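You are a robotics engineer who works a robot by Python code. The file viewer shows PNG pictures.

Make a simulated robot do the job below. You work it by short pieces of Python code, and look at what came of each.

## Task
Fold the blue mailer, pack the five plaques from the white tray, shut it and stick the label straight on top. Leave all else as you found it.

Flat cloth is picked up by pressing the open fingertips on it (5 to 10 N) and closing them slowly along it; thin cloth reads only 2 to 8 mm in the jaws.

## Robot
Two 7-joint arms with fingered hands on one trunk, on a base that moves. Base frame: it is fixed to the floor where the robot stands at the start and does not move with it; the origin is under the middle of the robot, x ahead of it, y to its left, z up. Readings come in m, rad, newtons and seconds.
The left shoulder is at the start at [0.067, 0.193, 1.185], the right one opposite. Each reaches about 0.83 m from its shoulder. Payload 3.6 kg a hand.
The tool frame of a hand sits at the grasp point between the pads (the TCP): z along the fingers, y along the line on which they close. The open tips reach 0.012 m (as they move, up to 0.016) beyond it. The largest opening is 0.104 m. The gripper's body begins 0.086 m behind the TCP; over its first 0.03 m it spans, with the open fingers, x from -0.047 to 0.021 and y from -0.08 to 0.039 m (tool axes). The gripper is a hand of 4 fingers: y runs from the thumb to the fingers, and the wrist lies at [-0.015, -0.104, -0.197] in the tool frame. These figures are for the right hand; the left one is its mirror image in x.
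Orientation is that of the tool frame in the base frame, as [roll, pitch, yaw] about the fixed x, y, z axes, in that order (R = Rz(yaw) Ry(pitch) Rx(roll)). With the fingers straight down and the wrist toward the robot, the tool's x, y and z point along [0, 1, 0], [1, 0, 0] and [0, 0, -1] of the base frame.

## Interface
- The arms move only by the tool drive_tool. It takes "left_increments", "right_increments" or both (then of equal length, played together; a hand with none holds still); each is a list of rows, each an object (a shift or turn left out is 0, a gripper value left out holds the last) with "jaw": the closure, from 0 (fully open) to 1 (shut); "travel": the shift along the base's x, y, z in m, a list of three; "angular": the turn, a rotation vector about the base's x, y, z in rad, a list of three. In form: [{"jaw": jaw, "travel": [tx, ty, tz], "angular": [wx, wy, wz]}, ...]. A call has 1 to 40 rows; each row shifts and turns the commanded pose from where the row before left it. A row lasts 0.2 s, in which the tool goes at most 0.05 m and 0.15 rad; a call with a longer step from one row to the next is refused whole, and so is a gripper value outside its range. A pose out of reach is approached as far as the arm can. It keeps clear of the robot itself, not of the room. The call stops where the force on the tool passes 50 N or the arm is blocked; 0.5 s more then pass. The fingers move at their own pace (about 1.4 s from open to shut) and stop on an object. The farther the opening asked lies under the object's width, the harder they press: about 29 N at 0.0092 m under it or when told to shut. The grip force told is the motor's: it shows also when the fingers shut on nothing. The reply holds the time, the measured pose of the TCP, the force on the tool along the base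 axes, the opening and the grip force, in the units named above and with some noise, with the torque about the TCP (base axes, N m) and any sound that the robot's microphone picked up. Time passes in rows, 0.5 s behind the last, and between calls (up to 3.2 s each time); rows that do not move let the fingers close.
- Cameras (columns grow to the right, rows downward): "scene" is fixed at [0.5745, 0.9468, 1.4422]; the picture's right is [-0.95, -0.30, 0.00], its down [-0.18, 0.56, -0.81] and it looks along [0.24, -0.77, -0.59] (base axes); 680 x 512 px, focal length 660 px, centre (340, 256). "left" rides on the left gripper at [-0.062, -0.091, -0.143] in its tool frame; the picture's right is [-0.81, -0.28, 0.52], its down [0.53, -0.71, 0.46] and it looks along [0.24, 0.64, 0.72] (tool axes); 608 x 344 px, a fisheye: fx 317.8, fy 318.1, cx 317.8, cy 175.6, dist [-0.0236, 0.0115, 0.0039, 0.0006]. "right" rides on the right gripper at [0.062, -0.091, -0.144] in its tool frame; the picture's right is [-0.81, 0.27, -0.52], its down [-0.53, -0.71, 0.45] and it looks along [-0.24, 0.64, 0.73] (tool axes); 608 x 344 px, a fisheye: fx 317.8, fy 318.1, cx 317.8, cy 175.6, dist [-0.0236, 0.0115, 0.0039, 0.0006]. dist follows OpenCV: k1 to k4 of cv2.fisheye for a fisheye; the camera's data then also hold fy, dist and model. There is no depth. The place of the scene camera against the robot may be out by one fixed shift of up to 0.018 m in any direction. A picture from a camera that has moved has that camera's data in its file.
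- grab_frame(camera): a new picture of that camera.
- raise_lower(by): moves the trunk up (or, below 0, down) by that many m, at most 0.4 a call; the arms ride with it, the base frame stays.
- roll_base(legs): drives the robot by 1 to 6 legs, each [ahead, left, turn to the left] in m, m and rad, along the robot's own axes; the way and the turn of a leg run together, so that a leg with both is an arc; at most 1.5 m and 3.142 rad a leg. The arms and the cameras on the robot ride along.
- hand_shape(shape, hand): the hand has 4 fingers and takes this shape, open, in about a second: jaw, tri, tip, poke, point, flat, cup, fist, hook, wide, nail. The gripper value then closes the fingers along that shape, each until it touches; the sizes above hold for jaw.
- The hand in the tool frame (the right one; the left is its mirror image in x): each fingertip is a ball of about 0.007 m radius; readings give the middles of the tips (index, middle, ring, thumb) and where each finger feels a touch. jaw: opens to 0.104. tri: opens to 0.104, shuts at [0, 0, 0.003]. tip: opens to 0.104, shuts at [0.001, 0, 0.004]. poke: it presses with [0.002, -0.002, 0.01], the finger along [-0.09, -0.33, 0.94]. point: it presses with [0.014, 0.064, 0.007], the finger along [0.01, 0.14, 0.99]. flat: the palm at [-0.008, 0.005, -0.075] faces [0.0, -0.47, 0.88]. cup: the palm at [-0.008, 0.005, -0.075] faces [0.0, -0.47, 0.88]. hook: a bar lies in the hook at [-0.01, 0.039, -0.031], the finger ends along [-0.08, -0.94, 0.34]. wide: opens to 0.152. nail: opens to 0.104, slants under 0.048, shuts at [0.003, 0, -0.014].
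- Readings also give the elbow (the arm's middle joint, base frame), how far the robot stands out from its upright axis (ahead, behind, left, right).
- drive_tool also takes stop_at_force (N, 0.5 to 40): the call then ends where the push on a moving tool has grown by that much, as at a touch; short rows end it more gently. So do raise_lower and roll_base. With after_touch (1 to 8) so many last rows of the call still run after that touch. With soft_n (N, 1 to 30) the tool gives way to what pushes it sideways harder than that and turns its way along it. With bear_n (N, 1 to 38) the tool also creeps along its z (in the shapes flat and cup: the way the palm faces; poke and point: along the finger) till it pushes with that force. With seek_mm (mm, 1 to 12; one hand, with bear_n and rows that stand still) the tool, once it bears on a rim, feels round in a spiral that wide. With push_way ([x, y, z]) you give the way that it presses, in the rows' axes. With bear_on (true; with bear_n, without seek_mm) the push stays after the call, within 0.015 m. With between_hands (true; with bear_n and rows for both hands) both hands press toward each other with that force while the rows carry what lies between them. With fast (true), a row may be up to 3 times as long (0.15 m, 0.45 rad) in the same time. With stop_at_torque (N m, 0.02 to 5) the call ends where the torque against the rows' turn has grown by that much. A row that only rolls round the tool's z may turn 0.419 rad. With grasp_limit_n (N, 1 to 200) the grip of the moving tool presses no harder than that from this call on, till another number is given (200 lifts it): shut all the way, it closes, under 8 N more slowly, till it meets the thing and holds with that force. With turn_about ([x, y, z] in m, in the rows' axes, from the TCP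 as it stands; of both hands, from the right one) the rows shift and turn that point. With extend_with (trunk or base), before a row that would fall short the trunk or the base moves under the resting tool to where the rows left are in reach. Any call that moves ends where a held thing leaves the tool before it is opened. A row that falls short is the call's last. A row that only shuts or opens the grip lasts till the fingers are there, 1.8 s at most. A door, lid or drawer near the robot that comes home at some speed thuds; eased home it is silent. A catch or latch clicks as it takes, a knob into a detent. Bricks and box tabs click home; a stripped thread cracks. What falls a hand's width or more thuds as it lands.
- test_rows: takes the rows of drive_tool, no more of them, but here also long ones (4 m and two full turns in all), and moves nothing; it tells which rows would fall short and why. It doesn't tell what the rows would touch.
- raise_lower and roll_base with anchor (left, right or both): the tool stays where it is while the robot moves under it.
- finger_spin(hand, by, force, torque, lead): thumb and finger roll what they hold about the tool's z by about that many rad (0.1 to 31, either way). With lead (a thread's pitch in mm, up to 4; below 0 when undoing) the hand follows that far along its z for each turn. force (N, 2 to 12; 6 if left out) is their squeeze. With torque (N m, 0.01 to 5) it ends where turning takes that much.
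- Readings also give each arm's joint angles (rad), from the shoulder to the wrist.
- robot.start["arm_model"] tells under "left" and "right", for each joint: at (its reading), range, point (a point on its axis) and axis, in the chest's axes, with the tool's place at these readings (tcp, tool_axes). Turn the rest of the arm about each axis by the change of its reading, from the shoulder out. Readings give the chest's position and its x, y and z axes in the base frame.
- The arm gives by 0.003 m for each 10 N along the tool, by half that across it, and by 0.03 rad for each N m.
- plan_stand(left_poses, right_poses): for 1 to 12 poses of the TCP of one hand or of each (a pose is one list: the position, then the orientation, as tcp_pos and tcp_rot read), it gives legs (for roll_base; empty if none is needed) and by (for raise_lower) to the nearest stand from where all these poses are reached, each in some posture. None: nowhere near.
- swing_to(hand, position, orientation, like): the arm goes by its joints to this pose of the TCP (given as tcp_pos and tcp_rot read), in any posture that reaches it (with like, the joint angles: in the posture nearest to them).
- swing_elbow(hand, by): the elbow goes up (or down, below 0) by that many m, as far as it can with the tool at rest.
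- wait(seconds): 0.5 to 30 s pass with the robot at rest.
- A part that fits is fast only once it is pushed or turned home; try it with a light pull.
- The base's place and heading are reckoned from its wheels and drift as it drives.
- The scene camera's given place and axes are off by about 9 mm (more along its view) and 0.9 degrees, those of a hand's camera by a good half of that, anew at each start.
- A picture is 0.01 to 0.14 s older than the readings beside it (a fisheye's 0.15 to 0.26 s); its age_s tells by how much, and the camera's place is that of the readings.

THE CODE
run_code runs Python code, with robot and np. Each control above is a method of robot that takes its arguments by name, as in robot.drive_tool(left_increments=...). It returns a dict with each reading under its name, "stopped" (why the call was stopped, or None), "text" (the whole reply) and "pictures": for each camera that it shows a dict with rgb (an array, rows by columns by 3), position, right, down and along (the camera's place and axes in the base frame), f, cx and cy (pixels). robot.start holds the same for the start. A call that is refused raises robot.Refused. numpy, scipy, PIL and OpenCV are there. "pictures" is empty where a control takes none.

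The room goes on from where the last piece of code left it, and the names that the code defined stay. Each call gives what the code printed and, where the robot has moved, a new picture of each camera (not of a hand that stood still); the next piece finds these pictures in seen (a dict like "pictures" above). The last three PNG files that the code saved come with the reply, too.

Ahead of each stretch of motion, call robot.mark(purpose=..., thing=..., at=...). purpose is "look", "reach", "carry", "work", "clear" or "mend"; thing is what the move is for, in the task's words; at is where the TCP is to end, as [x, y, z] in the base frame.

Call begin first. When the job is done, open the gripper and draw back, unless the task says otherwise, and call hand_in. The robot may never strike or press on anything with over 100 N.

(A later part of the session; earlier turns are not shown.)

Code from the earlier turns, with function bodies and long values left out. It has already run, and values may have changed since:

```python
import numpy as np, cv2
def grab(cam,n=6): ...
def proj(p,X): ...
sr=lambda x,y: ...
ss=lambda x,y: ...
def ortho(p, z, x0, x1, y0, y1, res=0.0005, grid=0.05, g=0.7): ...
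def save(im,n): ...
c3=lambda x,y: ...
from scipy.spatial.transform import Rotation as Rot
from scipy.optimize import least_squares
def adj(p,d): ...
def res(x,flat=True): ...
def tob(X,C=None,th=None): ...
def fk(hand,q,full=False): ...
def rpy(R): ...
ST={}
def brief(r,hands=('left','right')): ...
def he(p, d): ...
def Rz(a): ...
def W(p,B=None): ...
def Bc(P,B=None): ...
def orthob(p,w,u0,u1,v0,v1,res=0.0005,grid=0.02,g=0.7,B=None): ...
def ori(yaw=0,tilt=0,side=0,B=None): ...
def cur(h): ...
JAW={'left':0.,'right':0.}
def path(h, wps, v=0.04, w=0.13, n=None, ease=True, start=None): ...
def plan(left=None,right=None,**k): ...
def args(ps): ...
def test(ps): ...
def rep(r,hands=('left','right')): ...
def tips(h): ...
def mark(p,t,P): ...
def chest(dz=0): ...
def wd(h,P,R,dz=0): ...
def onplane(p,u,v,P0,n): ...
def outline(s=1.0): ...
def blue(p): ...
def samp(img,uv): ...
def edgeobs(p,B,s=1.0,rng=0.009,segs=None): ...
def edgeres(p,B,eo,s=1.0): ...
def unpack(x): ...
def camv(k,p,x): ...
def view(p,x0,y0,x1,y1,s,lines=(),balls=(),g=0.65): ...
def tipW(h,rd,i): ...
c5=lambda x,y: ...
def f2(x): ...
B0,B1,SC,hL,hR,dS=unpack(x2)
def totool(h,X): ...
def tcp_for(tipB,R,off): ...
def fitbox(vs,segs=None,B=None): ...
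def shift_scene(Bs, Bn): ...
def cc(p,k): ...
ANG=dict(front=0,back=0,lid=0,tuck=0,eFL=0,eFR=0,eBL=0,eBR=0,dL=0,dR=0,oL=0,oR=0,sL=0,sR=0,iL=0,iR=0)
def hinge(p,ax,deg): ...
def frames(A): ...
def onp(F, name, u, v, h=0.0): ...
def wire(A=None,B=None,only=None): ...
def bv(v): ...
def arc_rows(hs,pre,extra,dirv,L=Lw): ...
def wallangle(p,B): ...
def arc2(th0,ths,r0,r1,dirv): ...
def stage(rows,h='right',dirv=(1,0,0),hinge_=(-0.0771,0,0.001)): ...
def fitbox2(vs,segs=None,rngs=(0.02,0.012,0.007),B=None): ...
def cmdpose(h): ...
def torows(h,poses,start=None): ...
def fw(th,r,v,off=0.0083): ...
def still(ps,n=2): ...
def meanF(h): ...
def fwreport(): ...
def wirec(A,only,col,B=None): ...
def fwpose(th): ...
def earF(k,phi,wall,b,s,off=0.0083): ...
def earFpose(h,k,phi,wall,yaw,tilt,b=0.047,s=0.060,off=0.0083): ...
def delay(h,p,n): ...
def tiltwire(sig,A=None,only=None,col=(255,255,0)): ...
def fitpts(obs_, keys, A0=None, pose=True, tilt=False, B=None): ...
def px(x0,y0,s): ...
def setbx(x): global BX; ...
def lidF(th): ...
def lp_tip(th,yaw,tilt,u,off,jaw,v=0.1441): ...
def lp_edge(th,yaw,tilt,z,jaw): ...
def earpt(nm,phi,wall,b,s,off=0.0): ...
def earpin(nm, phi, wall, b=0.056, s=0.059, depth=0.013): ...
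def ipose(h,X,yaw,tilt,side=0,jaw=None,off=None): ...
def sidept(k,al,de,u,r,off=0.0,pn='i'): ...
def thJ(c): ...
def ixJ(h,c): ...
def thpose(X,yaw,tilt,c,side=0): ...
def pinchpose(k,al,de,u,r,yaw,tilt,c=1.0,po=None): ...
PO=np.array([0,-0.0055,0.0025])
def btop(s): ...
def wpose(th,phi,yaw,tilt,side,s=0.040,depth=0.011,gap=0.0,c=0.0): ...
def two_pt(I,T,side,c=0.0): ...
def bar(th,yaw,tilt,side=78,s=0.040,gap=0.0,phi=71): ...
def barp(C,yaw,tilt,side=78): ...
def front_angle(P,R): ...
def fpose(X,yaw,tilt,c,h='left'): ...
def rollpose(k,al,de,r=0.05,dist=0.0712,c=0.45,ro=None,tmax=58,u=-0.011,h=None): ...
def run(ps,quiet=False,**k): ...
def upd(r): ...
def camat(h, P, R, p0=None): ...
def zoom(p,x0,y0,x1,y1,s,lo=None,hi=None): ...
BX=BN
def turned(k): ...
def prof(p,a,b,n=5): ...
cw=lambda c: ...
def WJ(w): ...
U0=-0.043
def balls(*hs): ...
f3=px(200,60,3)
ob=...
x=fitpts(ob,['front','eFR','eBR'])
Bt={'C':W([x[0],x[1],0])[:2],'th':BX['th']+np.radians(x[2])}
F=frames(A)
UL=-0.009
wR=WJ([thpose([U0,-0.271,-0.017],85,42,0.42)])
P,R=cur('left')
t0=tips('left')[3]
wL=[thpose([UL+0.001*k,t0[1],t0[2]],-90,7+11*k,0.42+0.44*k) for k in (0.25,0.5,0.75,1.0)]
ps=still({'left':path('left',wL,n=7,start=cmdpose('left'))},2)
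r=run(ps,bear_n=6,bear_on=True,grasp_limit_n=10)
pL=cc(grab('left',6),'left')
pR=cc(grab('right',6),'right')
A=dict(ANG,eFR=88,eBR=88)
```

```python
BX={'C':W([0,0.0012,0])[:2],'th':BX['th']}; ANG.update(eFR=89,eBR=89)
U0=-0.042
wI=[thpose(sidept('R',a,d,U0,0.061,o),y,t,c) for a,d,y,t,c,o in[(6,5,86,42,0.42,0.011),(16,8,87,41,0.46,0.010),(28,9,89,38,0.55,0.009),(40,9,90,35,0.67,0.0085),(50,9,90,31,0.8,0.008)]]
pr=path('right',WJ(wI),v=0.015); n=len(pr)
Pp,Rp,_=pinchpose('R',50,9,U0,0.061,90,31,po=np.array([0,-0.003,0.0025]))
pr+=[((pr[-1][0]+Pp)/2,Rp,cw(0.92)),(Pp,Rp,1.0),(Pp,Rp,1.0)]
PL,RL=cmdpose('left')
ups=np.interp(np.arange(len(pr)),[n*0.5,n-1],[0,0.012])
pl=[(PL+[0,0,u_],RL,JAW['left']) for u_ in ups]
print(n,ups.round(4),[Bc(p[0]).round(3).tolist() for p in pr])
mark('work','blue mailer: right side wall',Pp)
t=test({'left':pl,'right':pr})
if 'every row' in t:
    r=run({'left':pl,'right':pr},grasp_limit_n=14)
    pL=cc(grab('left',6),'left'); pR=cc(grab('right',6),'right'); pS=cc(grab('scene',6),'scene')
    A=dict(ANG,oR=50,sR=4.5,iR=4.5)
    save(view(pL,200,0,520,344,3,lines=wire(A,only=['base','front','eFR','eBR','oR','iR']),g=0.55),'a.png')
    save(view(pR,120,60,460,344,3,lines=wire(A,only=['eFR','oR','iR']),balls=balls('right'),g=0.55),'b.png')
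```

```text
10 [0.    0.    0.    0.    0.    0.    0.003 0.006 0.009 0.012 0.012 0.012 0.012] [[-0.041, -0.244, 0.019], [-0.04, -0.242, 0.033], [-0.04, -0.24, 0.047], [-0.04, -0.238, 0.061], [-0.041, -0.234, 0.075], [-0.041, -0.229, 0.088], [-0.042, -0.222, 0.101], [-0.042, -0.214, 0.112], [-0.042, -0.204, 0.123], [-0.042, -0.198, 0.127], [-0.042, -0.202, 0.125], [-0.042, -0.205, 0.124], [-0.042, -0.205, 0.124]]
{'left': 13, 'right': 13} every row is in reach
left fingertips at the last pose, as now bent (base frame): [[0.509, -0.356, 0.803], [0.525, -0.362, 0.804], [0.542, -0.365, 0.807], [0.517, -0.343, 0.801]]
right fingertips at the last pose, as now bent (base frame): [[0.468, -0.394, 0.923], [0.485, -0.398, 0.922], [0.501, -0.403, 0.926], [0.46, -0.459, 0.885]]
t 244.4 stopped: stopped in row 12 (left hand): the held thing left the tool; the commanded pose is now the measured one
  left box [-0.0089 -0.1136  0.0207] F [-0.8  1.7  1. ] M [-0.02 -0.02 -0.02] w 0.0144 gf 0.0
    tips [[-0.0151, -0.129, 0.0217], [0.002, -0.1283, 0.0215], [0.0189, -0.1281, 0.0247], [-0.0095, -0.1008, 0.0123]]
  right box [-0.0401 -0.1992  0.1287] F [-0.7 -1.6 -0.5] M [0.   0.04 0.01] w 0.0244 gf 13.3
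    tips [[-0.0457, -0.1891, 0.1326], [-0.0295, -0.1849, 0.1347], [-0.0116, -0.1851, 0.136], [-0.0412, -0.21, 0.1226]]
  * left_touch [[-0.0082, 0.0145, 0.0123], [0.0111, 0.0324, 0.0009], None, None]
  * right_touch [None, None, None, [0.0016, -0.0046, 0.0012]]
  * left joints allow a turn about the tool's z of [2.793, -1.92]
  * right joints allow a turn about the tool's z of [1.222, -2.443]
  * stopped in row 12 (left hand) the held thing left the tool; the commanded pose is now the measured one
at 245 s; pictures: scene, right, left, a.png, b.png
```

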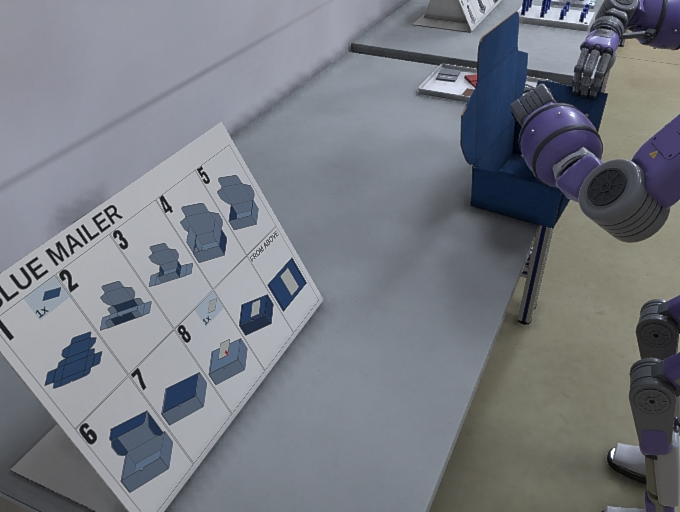

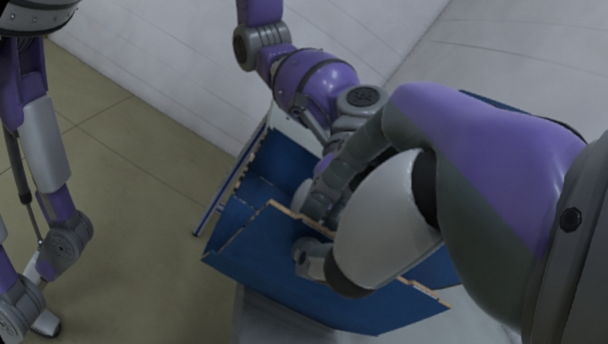

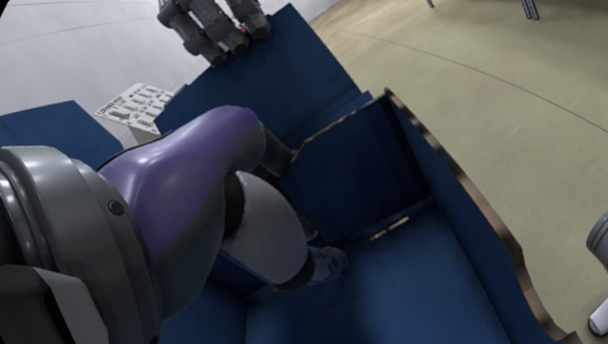

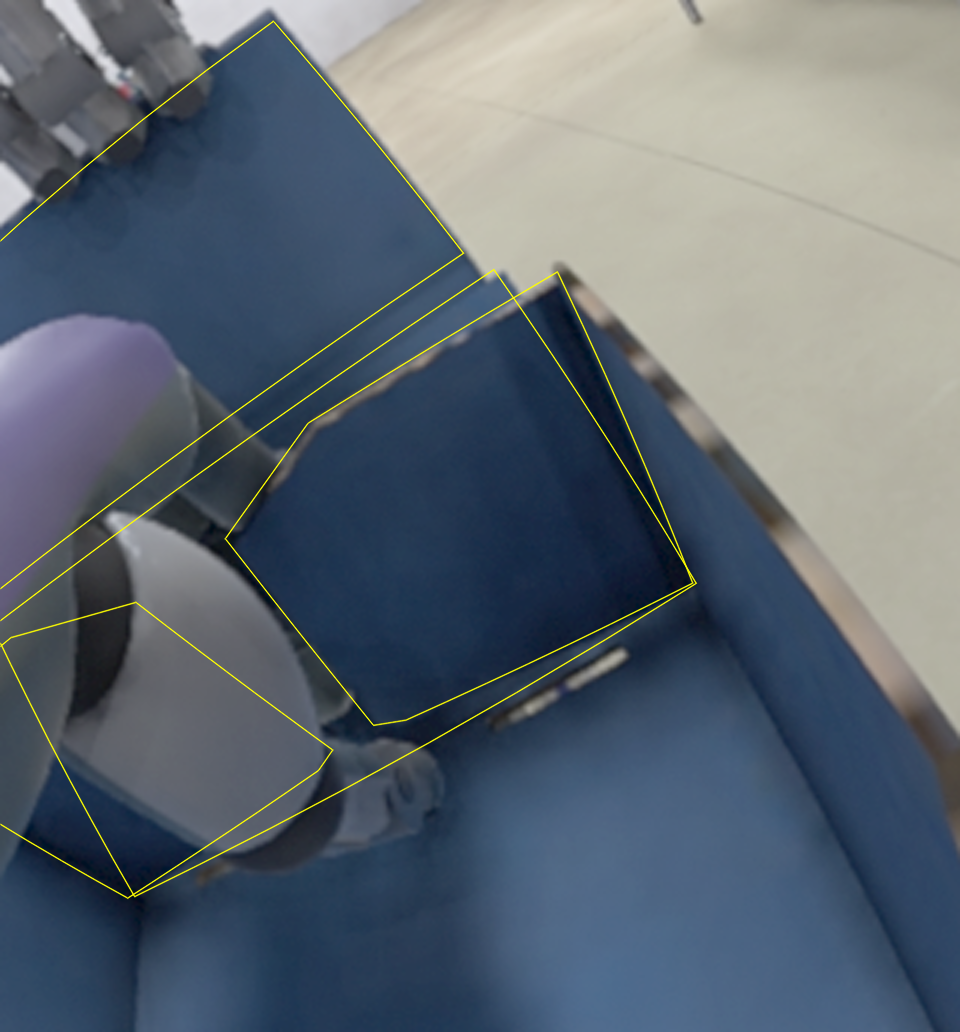

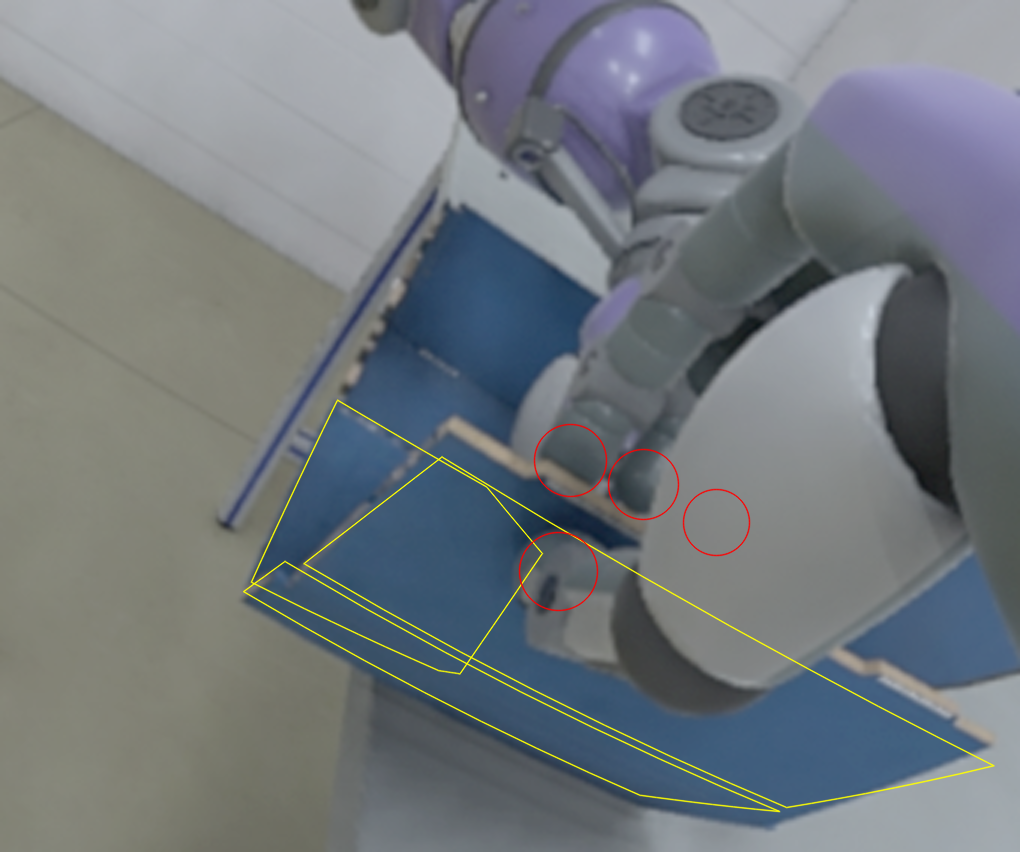

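```python
pR=cc(grab('right',30),'right')
save(zoom(pR,385,262,465,322,14),'a.png')
save(zoom(pR,255,185,345,255,12),'b.png')
print(JAW, ST['right_fingertips'])
```

```text
{'left': 0.86, 'right': 1.0} [[0.0056, 0.0107, 0.0019], [-0.0106, 0.0153, 0.0022], [-0.0285, 0.0158, 0.0009], [0.0011, -0.0124, -0.0003]]
at 245 s; pictures: a.png, b.png
```

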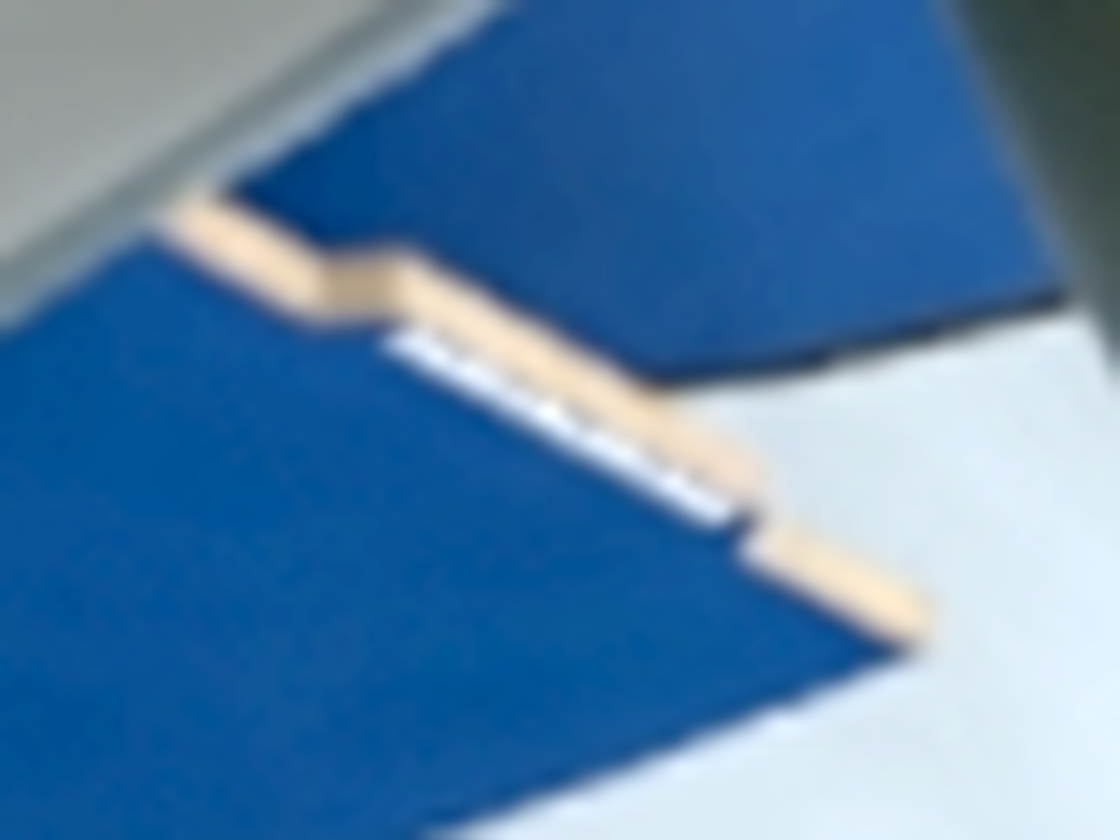

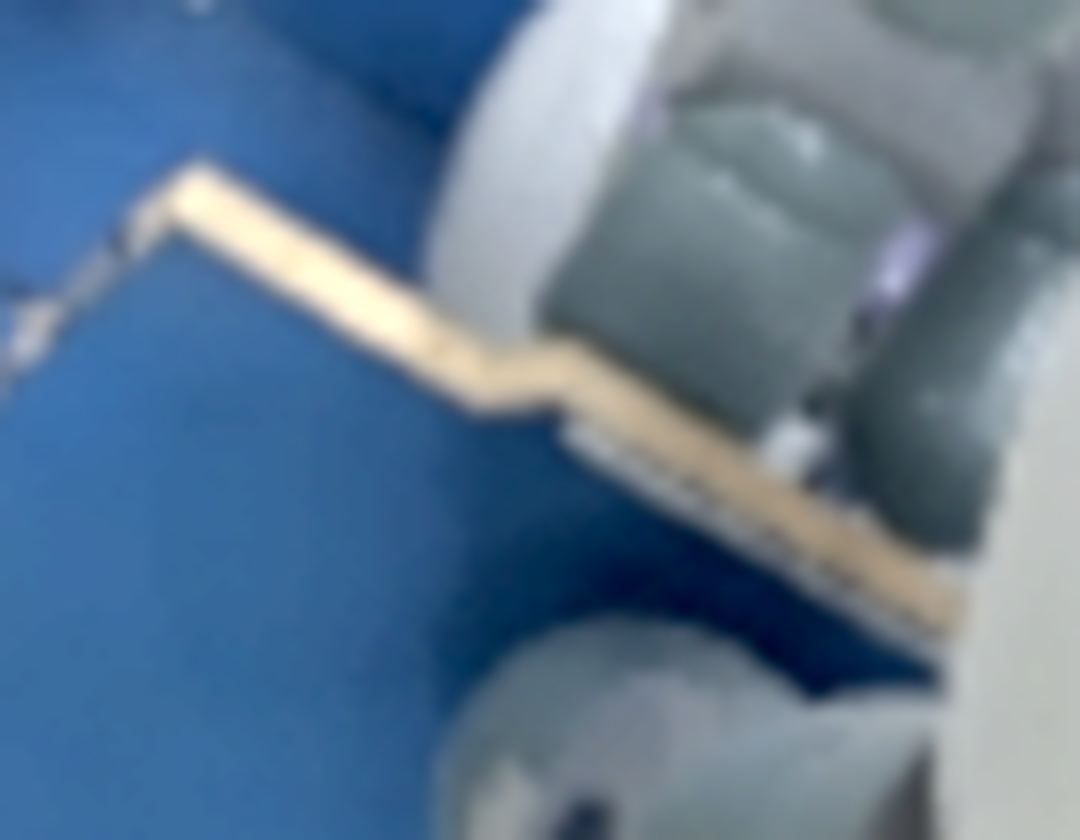

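```python
PR,RR=cur('right'); PL,RL=cur('left')
Ph=W([0.0,0.042,0.018]); Rh=ori(-40,0)
wL=[(PL+np.array(bv([0,0.002,0.03])),RL,0.8),(W([-0.008,-0.100,0.092]),ori(-86,14),0.74),(W([-0.005,-0.04,0.092]),ori(-68,8),0.62),(W([-0.001,0.025,0.06]),ori(-47,2),0.55),(Ph,Rh,0.55)]
pl=path('left',wL,v=0.025)
JAW['right']=0.9
pr=[(PR,RR,1.0)]*len(pl)
for P,R,j in pl: print(Bc(P+R@thJ(j)).round(3),Bc(P+R@ixJ('left',j)).round(3),Bc(P+R@[0,-0.068,-0.07]).round(3),round(wd('left',P,R),3))
t=test({'left':pl,'right':pr})
if 'every row' in t:
    mark('reach','blue mailer: floor',Ph)
    r=run({'left':pl,'right':pr},grasp_limit_n=14)
    pL=cc(grab('left',6),'left'); pR=cc(grab('right',6),'right')
    A=dict(ANG,oR=50,sR=4.5,iR=4.5)
    save(view(pL,0,0,608,344,2,lines=wire(A,only=['base','front','eFR','eBR','oR','iR']),g=0.55),'a.png')
    save(view(pR,120,60,460,344,3,lines=wire(A,only=['eFR','oR','iR','base']),balls=balls('right'),g=0.55),'b.png')
```

```text
[-0.009 -0.098  0.025] [-0.015 -0.129  0.034] [-0.009 -0.027  0.078] 0.431
[-0.009 -0.094  0.048] [-0.015 -0.129  0.058] [-0.009 -0.025  0.102] 0.418
[-0.009 -0.086  0.076] [-0.014 -0.125  0.086] [-0.012 -0.021  0.133] 0.399
[-0.01  -0.075  0.084] [-0.011 -0.118  0.093] [-0.017 -0.014  0.145] 0.385
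[-0.012 -0.051  0.085] [-0.007 -0.099  0.093] [-0.024  0.004  0.148] 0.367
[-0.014 -0.024  0.085] [-0.002 -0.076  0.093] [-0.031  0.025  0.151] 0.35
[-0.017 -0.001  0.084] [ 0.003 -0.054  0.09 ] [-0.037  0.042  0.152] 0.337
[-0.019  0.022  0.076] [ 0.008 -0.031  0.08 ] [-0.042  0.059  0.145] 0.329
[-0.021  0.041  0.064] [ 0.013 -0.01   0.066] [-0.047  0.073  0.134] 0.325
[-0.023  0.052  0.049] [0.016 0.004 0.05 ] [-0.05   0.08   0.121] 0.326
[-0.024  0.06   0.028] [0.019 0.014 0.027] [-0.051  0.085  0.1  ] 0.334
[-0.024  0.062  0.016] [0.019 0.018 0.015] [-0.052  0.086  0.088] 0.34
{'left': 12, 'right': 12} every row is in reach
left fingertips at the last pose, as now bent (base frame): [[0.563, -0.212, 0.796], [0.577, -0.202, 0.796], [0.591, -0.192, 0.8], [0.55, -0.185, 0.797]]
right fingertips at the last pose, as now bent (base frame): [[0.463, -0.415, 0.914], [0.48, -0.414, 0.916], [0.497, -0.417, 0.917], [0.465, -0.43, 0.907]]
t 247.7 stopped: None
  left box [0.0013 0.039  0.0198] F [-0.3 -2.   6.7] M [-0.2  -0.12 -0.03] w 0.0466 gf 0.0
    tips [[0.0204, 0.0139, 0.0154], [0.0316, 0.0278, 0.0154], [0.0432, 0.0391, 0.0198], [-0.0227, 0.059, 0.0157]]
  right box [-0.0404 -0.1975  0.1274] F [1.  2.9 0.3] M [ 0.06 -0.01 -0.03] w 0.0015 gf 13.9
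    tips [[-0.047, -0.192, 0.1273], [-0.0294, -0.1913, 0.1269], [-0.0126, -0.1933, 0.1286], [-0.0414, -0.2041, 0.1208]]
  * left_touch [[-0.0101, 0.0319, 0.012], None, None, None]
  * right_touch [[0.0087, -0.0002, 0.0036], [-0.0117, -0.0014, 0.0042], [-0.0282, -0.0027, 0.0023], [0.0008, -0.0041, 0.0015]]
  * left joints allow a turn about the tool's z of [3.665, -1.92]
  * right joints allow a turn about the tool's z of [1.222, -2.443]
at 248 s; pictures: scene, right, left, a.png, b.png
```

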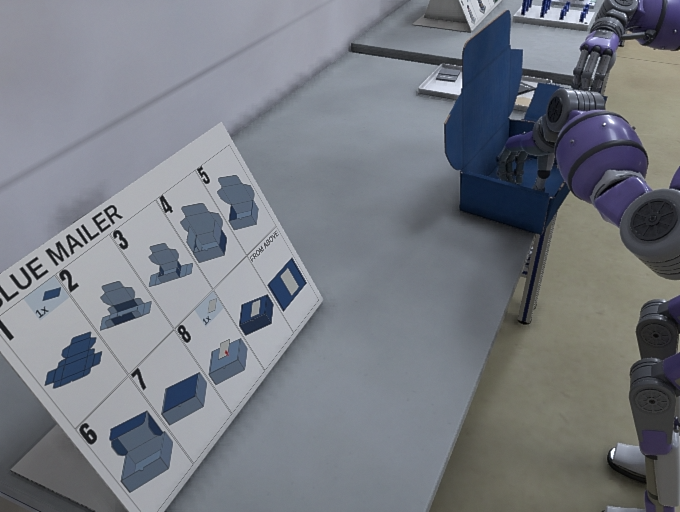

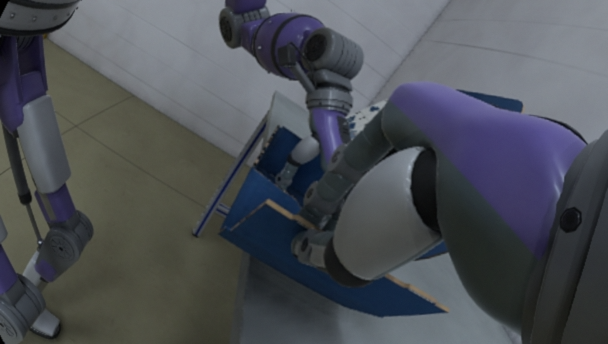

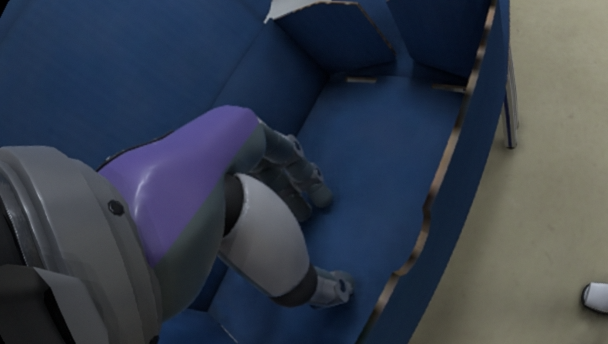

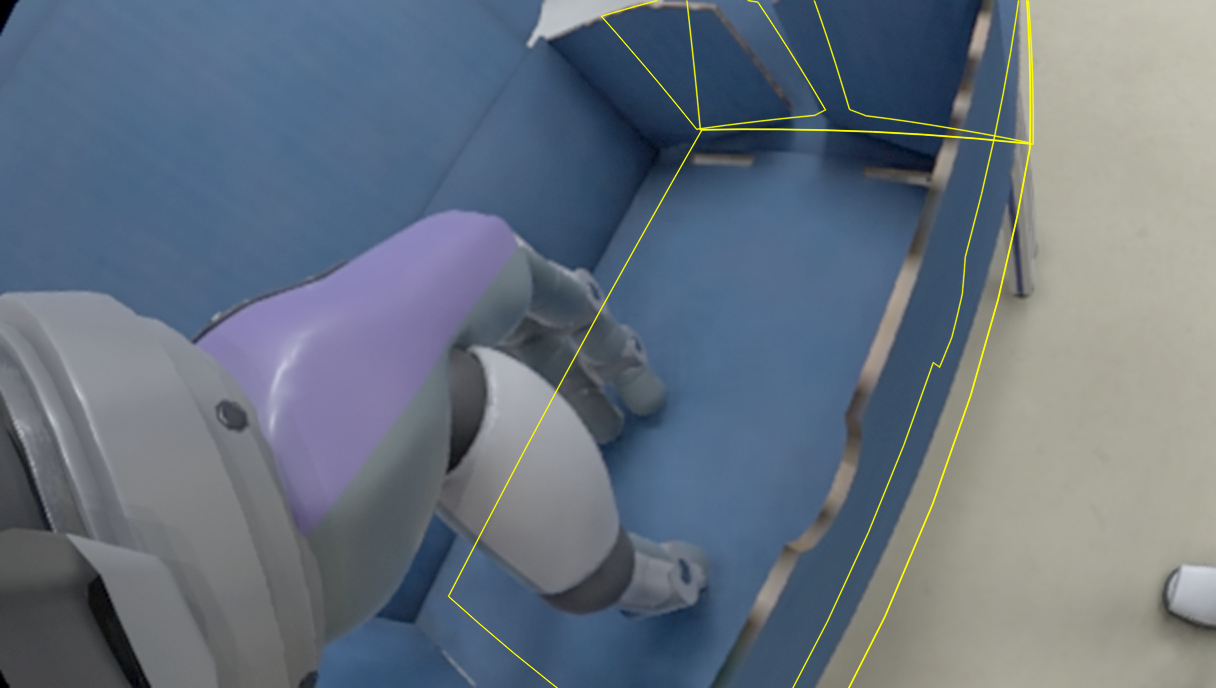

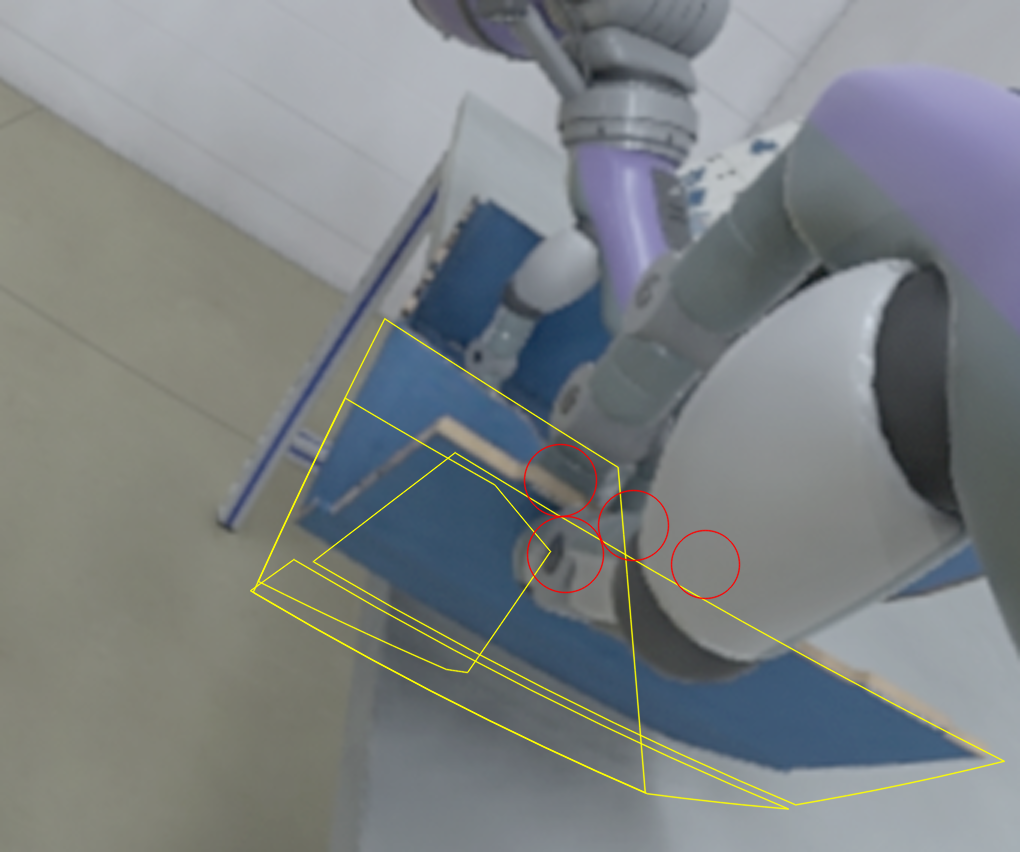

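```python
def fit6(obs_,keys,A0=None,roll=True,B=None):
    A0=dict(A0 or ANG); B=B or BX; e=np.array([0,0.12,0])
    def model(x):
        A=dict(A0,**dict(zip(keys,x[4:])))
        if 'sR' in keys and 'iR' not in keys: A['iR']=A['sR']
        F=frames(A); R=Rot.from_rotvec([-np.radians(x[3]),0,0]).as_matrix()
        return lambda pn,uv:W(Rz(np.radians(x[2]))@(R@(onp(F,pn,*uv)-e)+e)+[x[0],x[1],0],B)
    def f(x):
        m=model(x); r=[proj(p,m(pn,uv))-px_ for p,pn,uv,px_ in obs_]
        return np.r_[np.concatenate(r),x[:2]/0.05,x[2]/20,x[3]/(30 if roll else 1e-3),(x[4:]-np.array([A0[k] for k in keys]))/60]
    x=least_squares(f,np.r_[0,0,0,0,[A0[k] for k in keys]],x_scale=np.r_[0.001,0.001,1,1,np.ones(len(keys))]).x
    print('du dv',x[:2],'yaw %.2f roll %.2f'%(x[2],x[3]),dict(zip(keys,x[4:].round(1).tolist())),'res',f(x)[:2*len(obs_)].round(1).tolist())
    return x
f2=px(0,0,2); g3=px(120,60,3)
ob=[(pL,'base',(0.0765,-0.1165),f2(657,148)),(pL,'base',(0.026,-0.1135),f2(753,160)),(pL,'base',(0.056,-0.1135),f2(694,159)),(pL,'base',(-0.026,-0.1135),f2(865,172)),
    (pL,'back',(0.158,-0.1175),f2(545,38)),(pL,'base',(0.0765,0.112),f2(415,622)),(pL,'front',(-0.157,0.011),f2(790,549)),(pL,'front',(-0.157,-0.011),f2(858,410)),
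    (pR,'iR',(-0.0715,-0.283),g3(442,424)),(pR,'oR',(-0.0785,-0.2005),g3(299,520)),(pR,'oR',(0.0785,-0.2005),g3(790,768)),(pR,'iR',(0.0715,-0.283),g3(985,754)),(pR,'oL',(-0.0785,0.2005),g3(484,200))]
x=fit6(ob,['front','back','oR','sR'],dict(ANG,oR=45,sR=5,iR=5))
```

```text
du dv [0.0057 0.0282] yaw -2.08 roll 3.90 {'front': 85.0, 'back': 89.2, 'oR': 31.4, 'sR': 9.3} res [0.4, 2.2, -2.6, 1.1, -2.0, -0.0, 1.0, 0.3, -1.4, -5.1, 2.2, -0.8, 2.5, -1.9, -2.0, 1.3, -0.9, 0.8, 3.7, -2.1, -2.7, 2.6, -2.1, -1.9, 1.4, -2.8]
at 248 s; pictures: none, as the robot has not moved
```

```python
PR,RR=cur('right')
F_=frames(dict(ANG,oR=x[6],sR=x[7],iR=x[7])); e=np.array([0,0.12,0]); Rr_=Rot.from_rotvec([-np.radians(x[3]),0,0]).as_matrix()
setbx(x); ANG.update(oR=35,sR=9,iR=9,eFR=76,eBR=76)
Xb=Rr_.T@(Bc(PR+RR@PO)-e)+e; loc=np.linalg.inv(F_['iR'])@np.r_[Xb,1]; print('pinch on the panel',loc[:3]/SC)
U0=loc[0]/SC; RP=-loc[1]/SC-0.2075
Rb=Rz(BX['th']).T@RR; print('yaw',np.degrees(np.arctan2(-Rb[0,0],Rb[1,0])),'tilt',np.degrees(np.arcsin(Rb[2,1])),U0,RP)
Pp,Rp,_=pinchpose('R',36,18,U0,RP,90,35); print(Bc(PR),Bc(Pp))
PL,RL=cur('left'); Ph=W([0.0,0.042,0.015]); Rh=ori(-40,0)
ps=plan(left=[(PL+np.array(bv([0.002,0.012,0.001])),RL,0.55),(Ph,Rh,0.55)],right=[(Pp,Rp,1.0)],v=0.009)
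mark('work','blue mailer: floor',Ph)
r=run(ps,quiet=True); print(r['stopped'])
P,R=cur('left')
r=run({'left':[(P,R,0.55)]*4},bear_n=14,bear_on=True); rep(r,['right'])
pL=cc(grab('left',6),'left'); pR=cc(grab('right',6),'right')
save(view(pL,0,0,608,344,2,lines=wire(only=['base','front','eFR','eBR','oR','iR']),g=0.55),'a.png')
save(view(pR,120,60,460,344,3,lines=wire(only=['eFR','oR','iR','base']),balls=balls('right'),g=0.55),'b.png')
```

```text
{'C': array([ 0.5619, -0.2118]), 'th': np.float64(-0.25841330299002024)} -14.805991631363536
pinch on the panel [-0.0379 -0.2761 -0.001 ]
yaw 92.28155514810317 tilt 31.030956031515498 -0.0379025260957901 0.06862718725965192
[-0.0378 -0.2272  0.1274] [-0.0377 -0.2261  0.1132]
None
t 250.5 stopped: None
  left box [0.0009 0.0426 0.0142] F [-1.6 -2.4 11.9] M [-0.24 -0.11 -0.1 ] w 0.047 gf 0.1
    tips [[0.0209, 0.019, 0.0105], [0.0312, 0.0315, 0.0096], [0.0428, 0.0428, 0.014], [-0.024, 0.0635, 0.0111]]
  * left_mean force [-0.14, -1.08, 10.9]
  * left_still pressing with 14
  * left_touch [[-0.0101, 0.0311, 0.0112], [0.0069, 0.0283, 0.0123], None, [-0.0035, -0.035, 0.0132]]
  * right_mean force [1.32, 3.06, -0.21]
  * right_touch [[0.0037, -0.001, 0.0049], [-0.0113, -0.0009, 0.0039], [-0.0293, -0.0011, 0.0014], [-0.0002, -0.0041, 0.0014]]
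  * left joints allow a turn about the tool's z of [3.491, -2.094]
t 250.5 stopped: None
  right box [-0.0392 -0.2248  0.1137] F [ 1.9  3.5 -0.3] M [ 0.05 -0.05  0.04] w 0.0007 gf 14.0
    tips [[-0.0431, -0.2193, 0.1132], [-0.0282, -0.2186, 0.1137], [-0.0103, -0.219, 0.115], [-0.0393, -0.2305, 0.1067]]
  * left_mean force [-0.14, -1.08, 10.9]
  * left_still pressing with 14
  * left_touch [[-0.0101, 0.0311, 0.0112], [0.0069, 0.0283, 0.0123], None, [-0.0035, -0.035, 0.0132]]
  * right_mean force [1.32, 3.06, -0.21]
  * right_touch [[0.0037, -0.001, 0.0049], [-0.0113, -0.0009, 0.0039], [-0.0293, -0.0011, 0.0014], [-0.0002, -0.0041, 0.0014]]
  * left joints allow a turn about the tool's z of [3.491, -2.094]
at 251 s; pictures: scene, right, left, a.png, b.png
```

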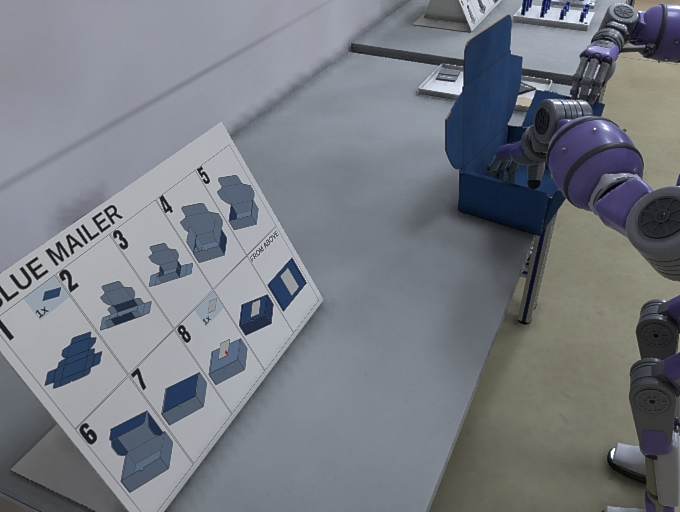

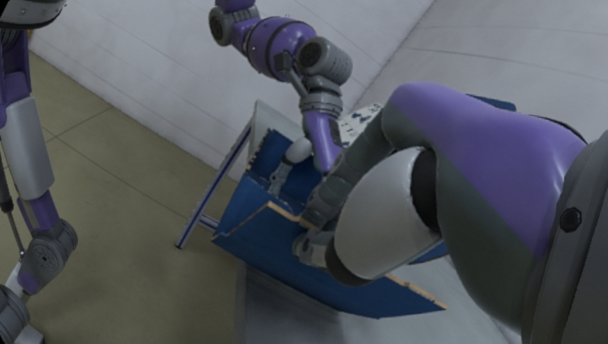

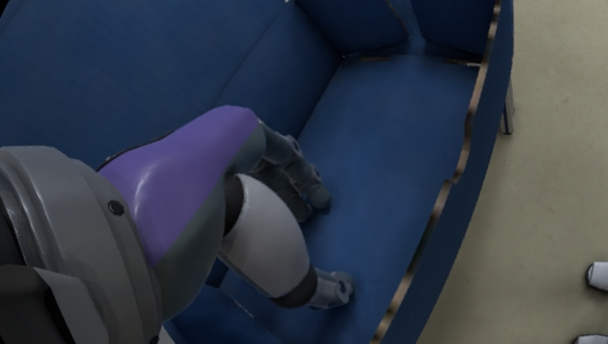

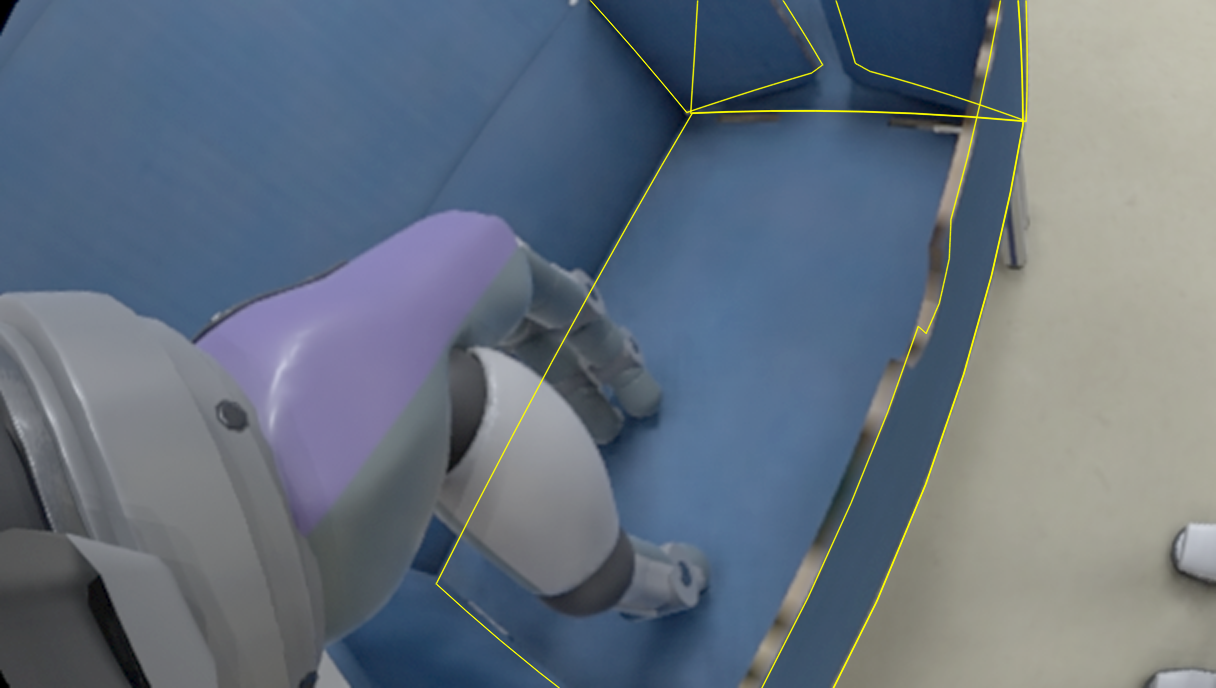

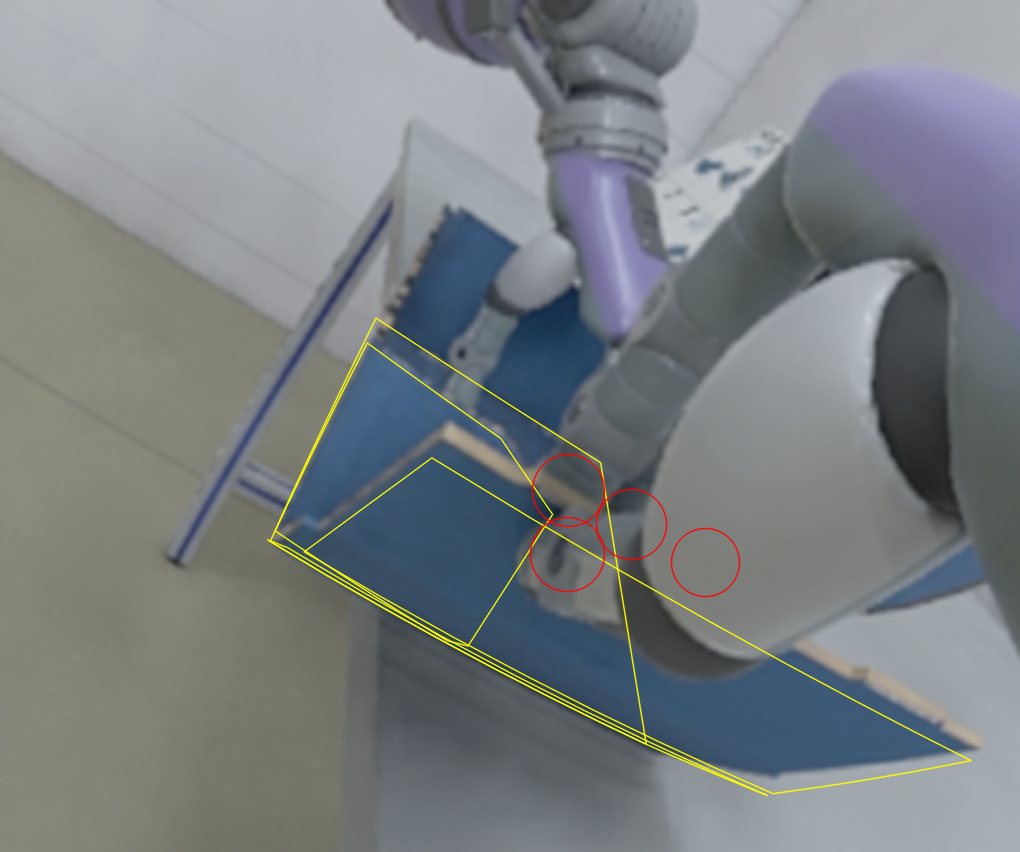

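```python
RP=0.0675
wK=[pinchpose('R',a,d,U0,RP,90,t) for a,d,t in[(47,19,24),(60,21,10),(75,25,-4),(87,36,-14),(83,54,-21),(68,76,-27),(56,91,-31),(46,103,-34)]]
for P,R,j in wK: print(Bc(P).round(3),Bc(P+R@[-0.02,0.039,-0.09]).round(3),round(wd('right',P,R),3))
ps=still({'right':path('right',wK,v=0.014)},2); t=test(ps)
if 'every row' in t:
    mark('work','blue mailer: right inner wall',wK[-1][0])
    r=run(ps,grasp_limit_n=16); rep(r,['left'])
    pL=cc(grab('left',6),'left'); pR=cc(grab('right',6),'right'); pS=cc(grab('scene',6),'scene')
    A=dict(ANG,oR=46,sR=51.5,iR=51.5,eFR=80,eBR=80)
    save(view(pS,420,0,680,260,4,lines=wire(A,only=['base','oR','iR'])),'a.png')
    save(view(pR,120,20,560,344,2,lines=wire(A,only=['eFR','oR','iR','base']),balls=balls('right'),g=0.55),'b.png')
```

```text
[-0.038 -0.201  0.131] [-0.018 -0.202  0.229] 0.337
[-0.038 -0.167  0.146] [-0.018 -0.144  0.242] 0.302
[-0.038 -0.123  0.153] [-0.018 -0.078  0.24 ] 0.297
[-0.038 -0.079  0.145] [-0.018 -0.02   0.223] 0.322
[-0.038 -0.072  0.133] [-0.018 -0.003  0.203] 0.338
[-0.038 -0.087  0.121] [-0.018 -0.011  0.183] 0.344
[-0.038 -0.1    0.11 ] [-0.018 -0.021  0.167] 0.347
[-0.038 -0.111  0.099] [-0.018 -0.028  0.152] 0.351
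{'right': 19} every row is in reach
right fingertips at the last pose, as now bent (base frame): [[0.495, -0.308, 0.876], [0.51, -0.312, 0.876], [0.528, -0.315, 0.877], [0.497, -0.319, 0.885]]
t 254.6 stopped: None
  right box [-0.0375 -0.1119  0.0992] F [-0.2 -1.   0.6] M [-0.02  0.05  0.07] w 0.0014 gf 16.4
    tips [[-0.0402, -0.1101, 0.0943], [-0.0265, -0.1098, 0.0935], [-0.0088, -0.1083, 0.0926], [-0.0385, -0.1191, 0.1028]]
  * left_mean force [0.93, -1.89, 14.47]
  * left_still pressing with 14
  * left_touch [[-0.0103, 0.0321, 0.012], [0.007, 0.0299, 0.0116], None, [-0.0038, -0.036, 0.0123]]
  * right_mean force [-0.29, -0.36, 1.95]
  * right_touch [[0.0024, 0.0015, 0.0017], [-0.0107, 0.0013, 0.0019], [-0.0291, 0.0018, 0.0002], [0.0001, -0.0028, 0.0027]]
  * right joints allow a turn about the tool's z of [2.094, -2.443]
t 254.6 stopped: None
  left box [0.0008 0.0427 0.0144] F [ 1.6 -1.7 14.8] M [ 0.02  0.11 -0.01] w 0.0464 gf 0.1
    tips [[0.0208, 0.0192, 0.0107], [0.0315, 0.0323, 0.0109], [0.0426, 0.0431, 0.0143], [-0.0237, 0.0635, 0.0104]]
  * left_mean force [0.93, -1.89, 14.47]
  * left_still pressing with 14
  * left_touch [[-0.0103, 0.0321, 0.012], [0.007, 0.0299, 0.0116], None, [-0.0038, -0.036, 0.0123]]
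  * right_mean force [-0.29, -0.36, 1.95]
  * right_touch [[0.0024, 0.0015, 0.0017], [-0.0107, 0.0013, 0.0019], [-0.0291, 0.0018, 0.0002], [0.0001, -0.0028, 0.0027]]
  * right joints allow a turn about the tool's z of [2.094, -2.443]
at 255 s; pictures: scene, right, a.png, b.png
```

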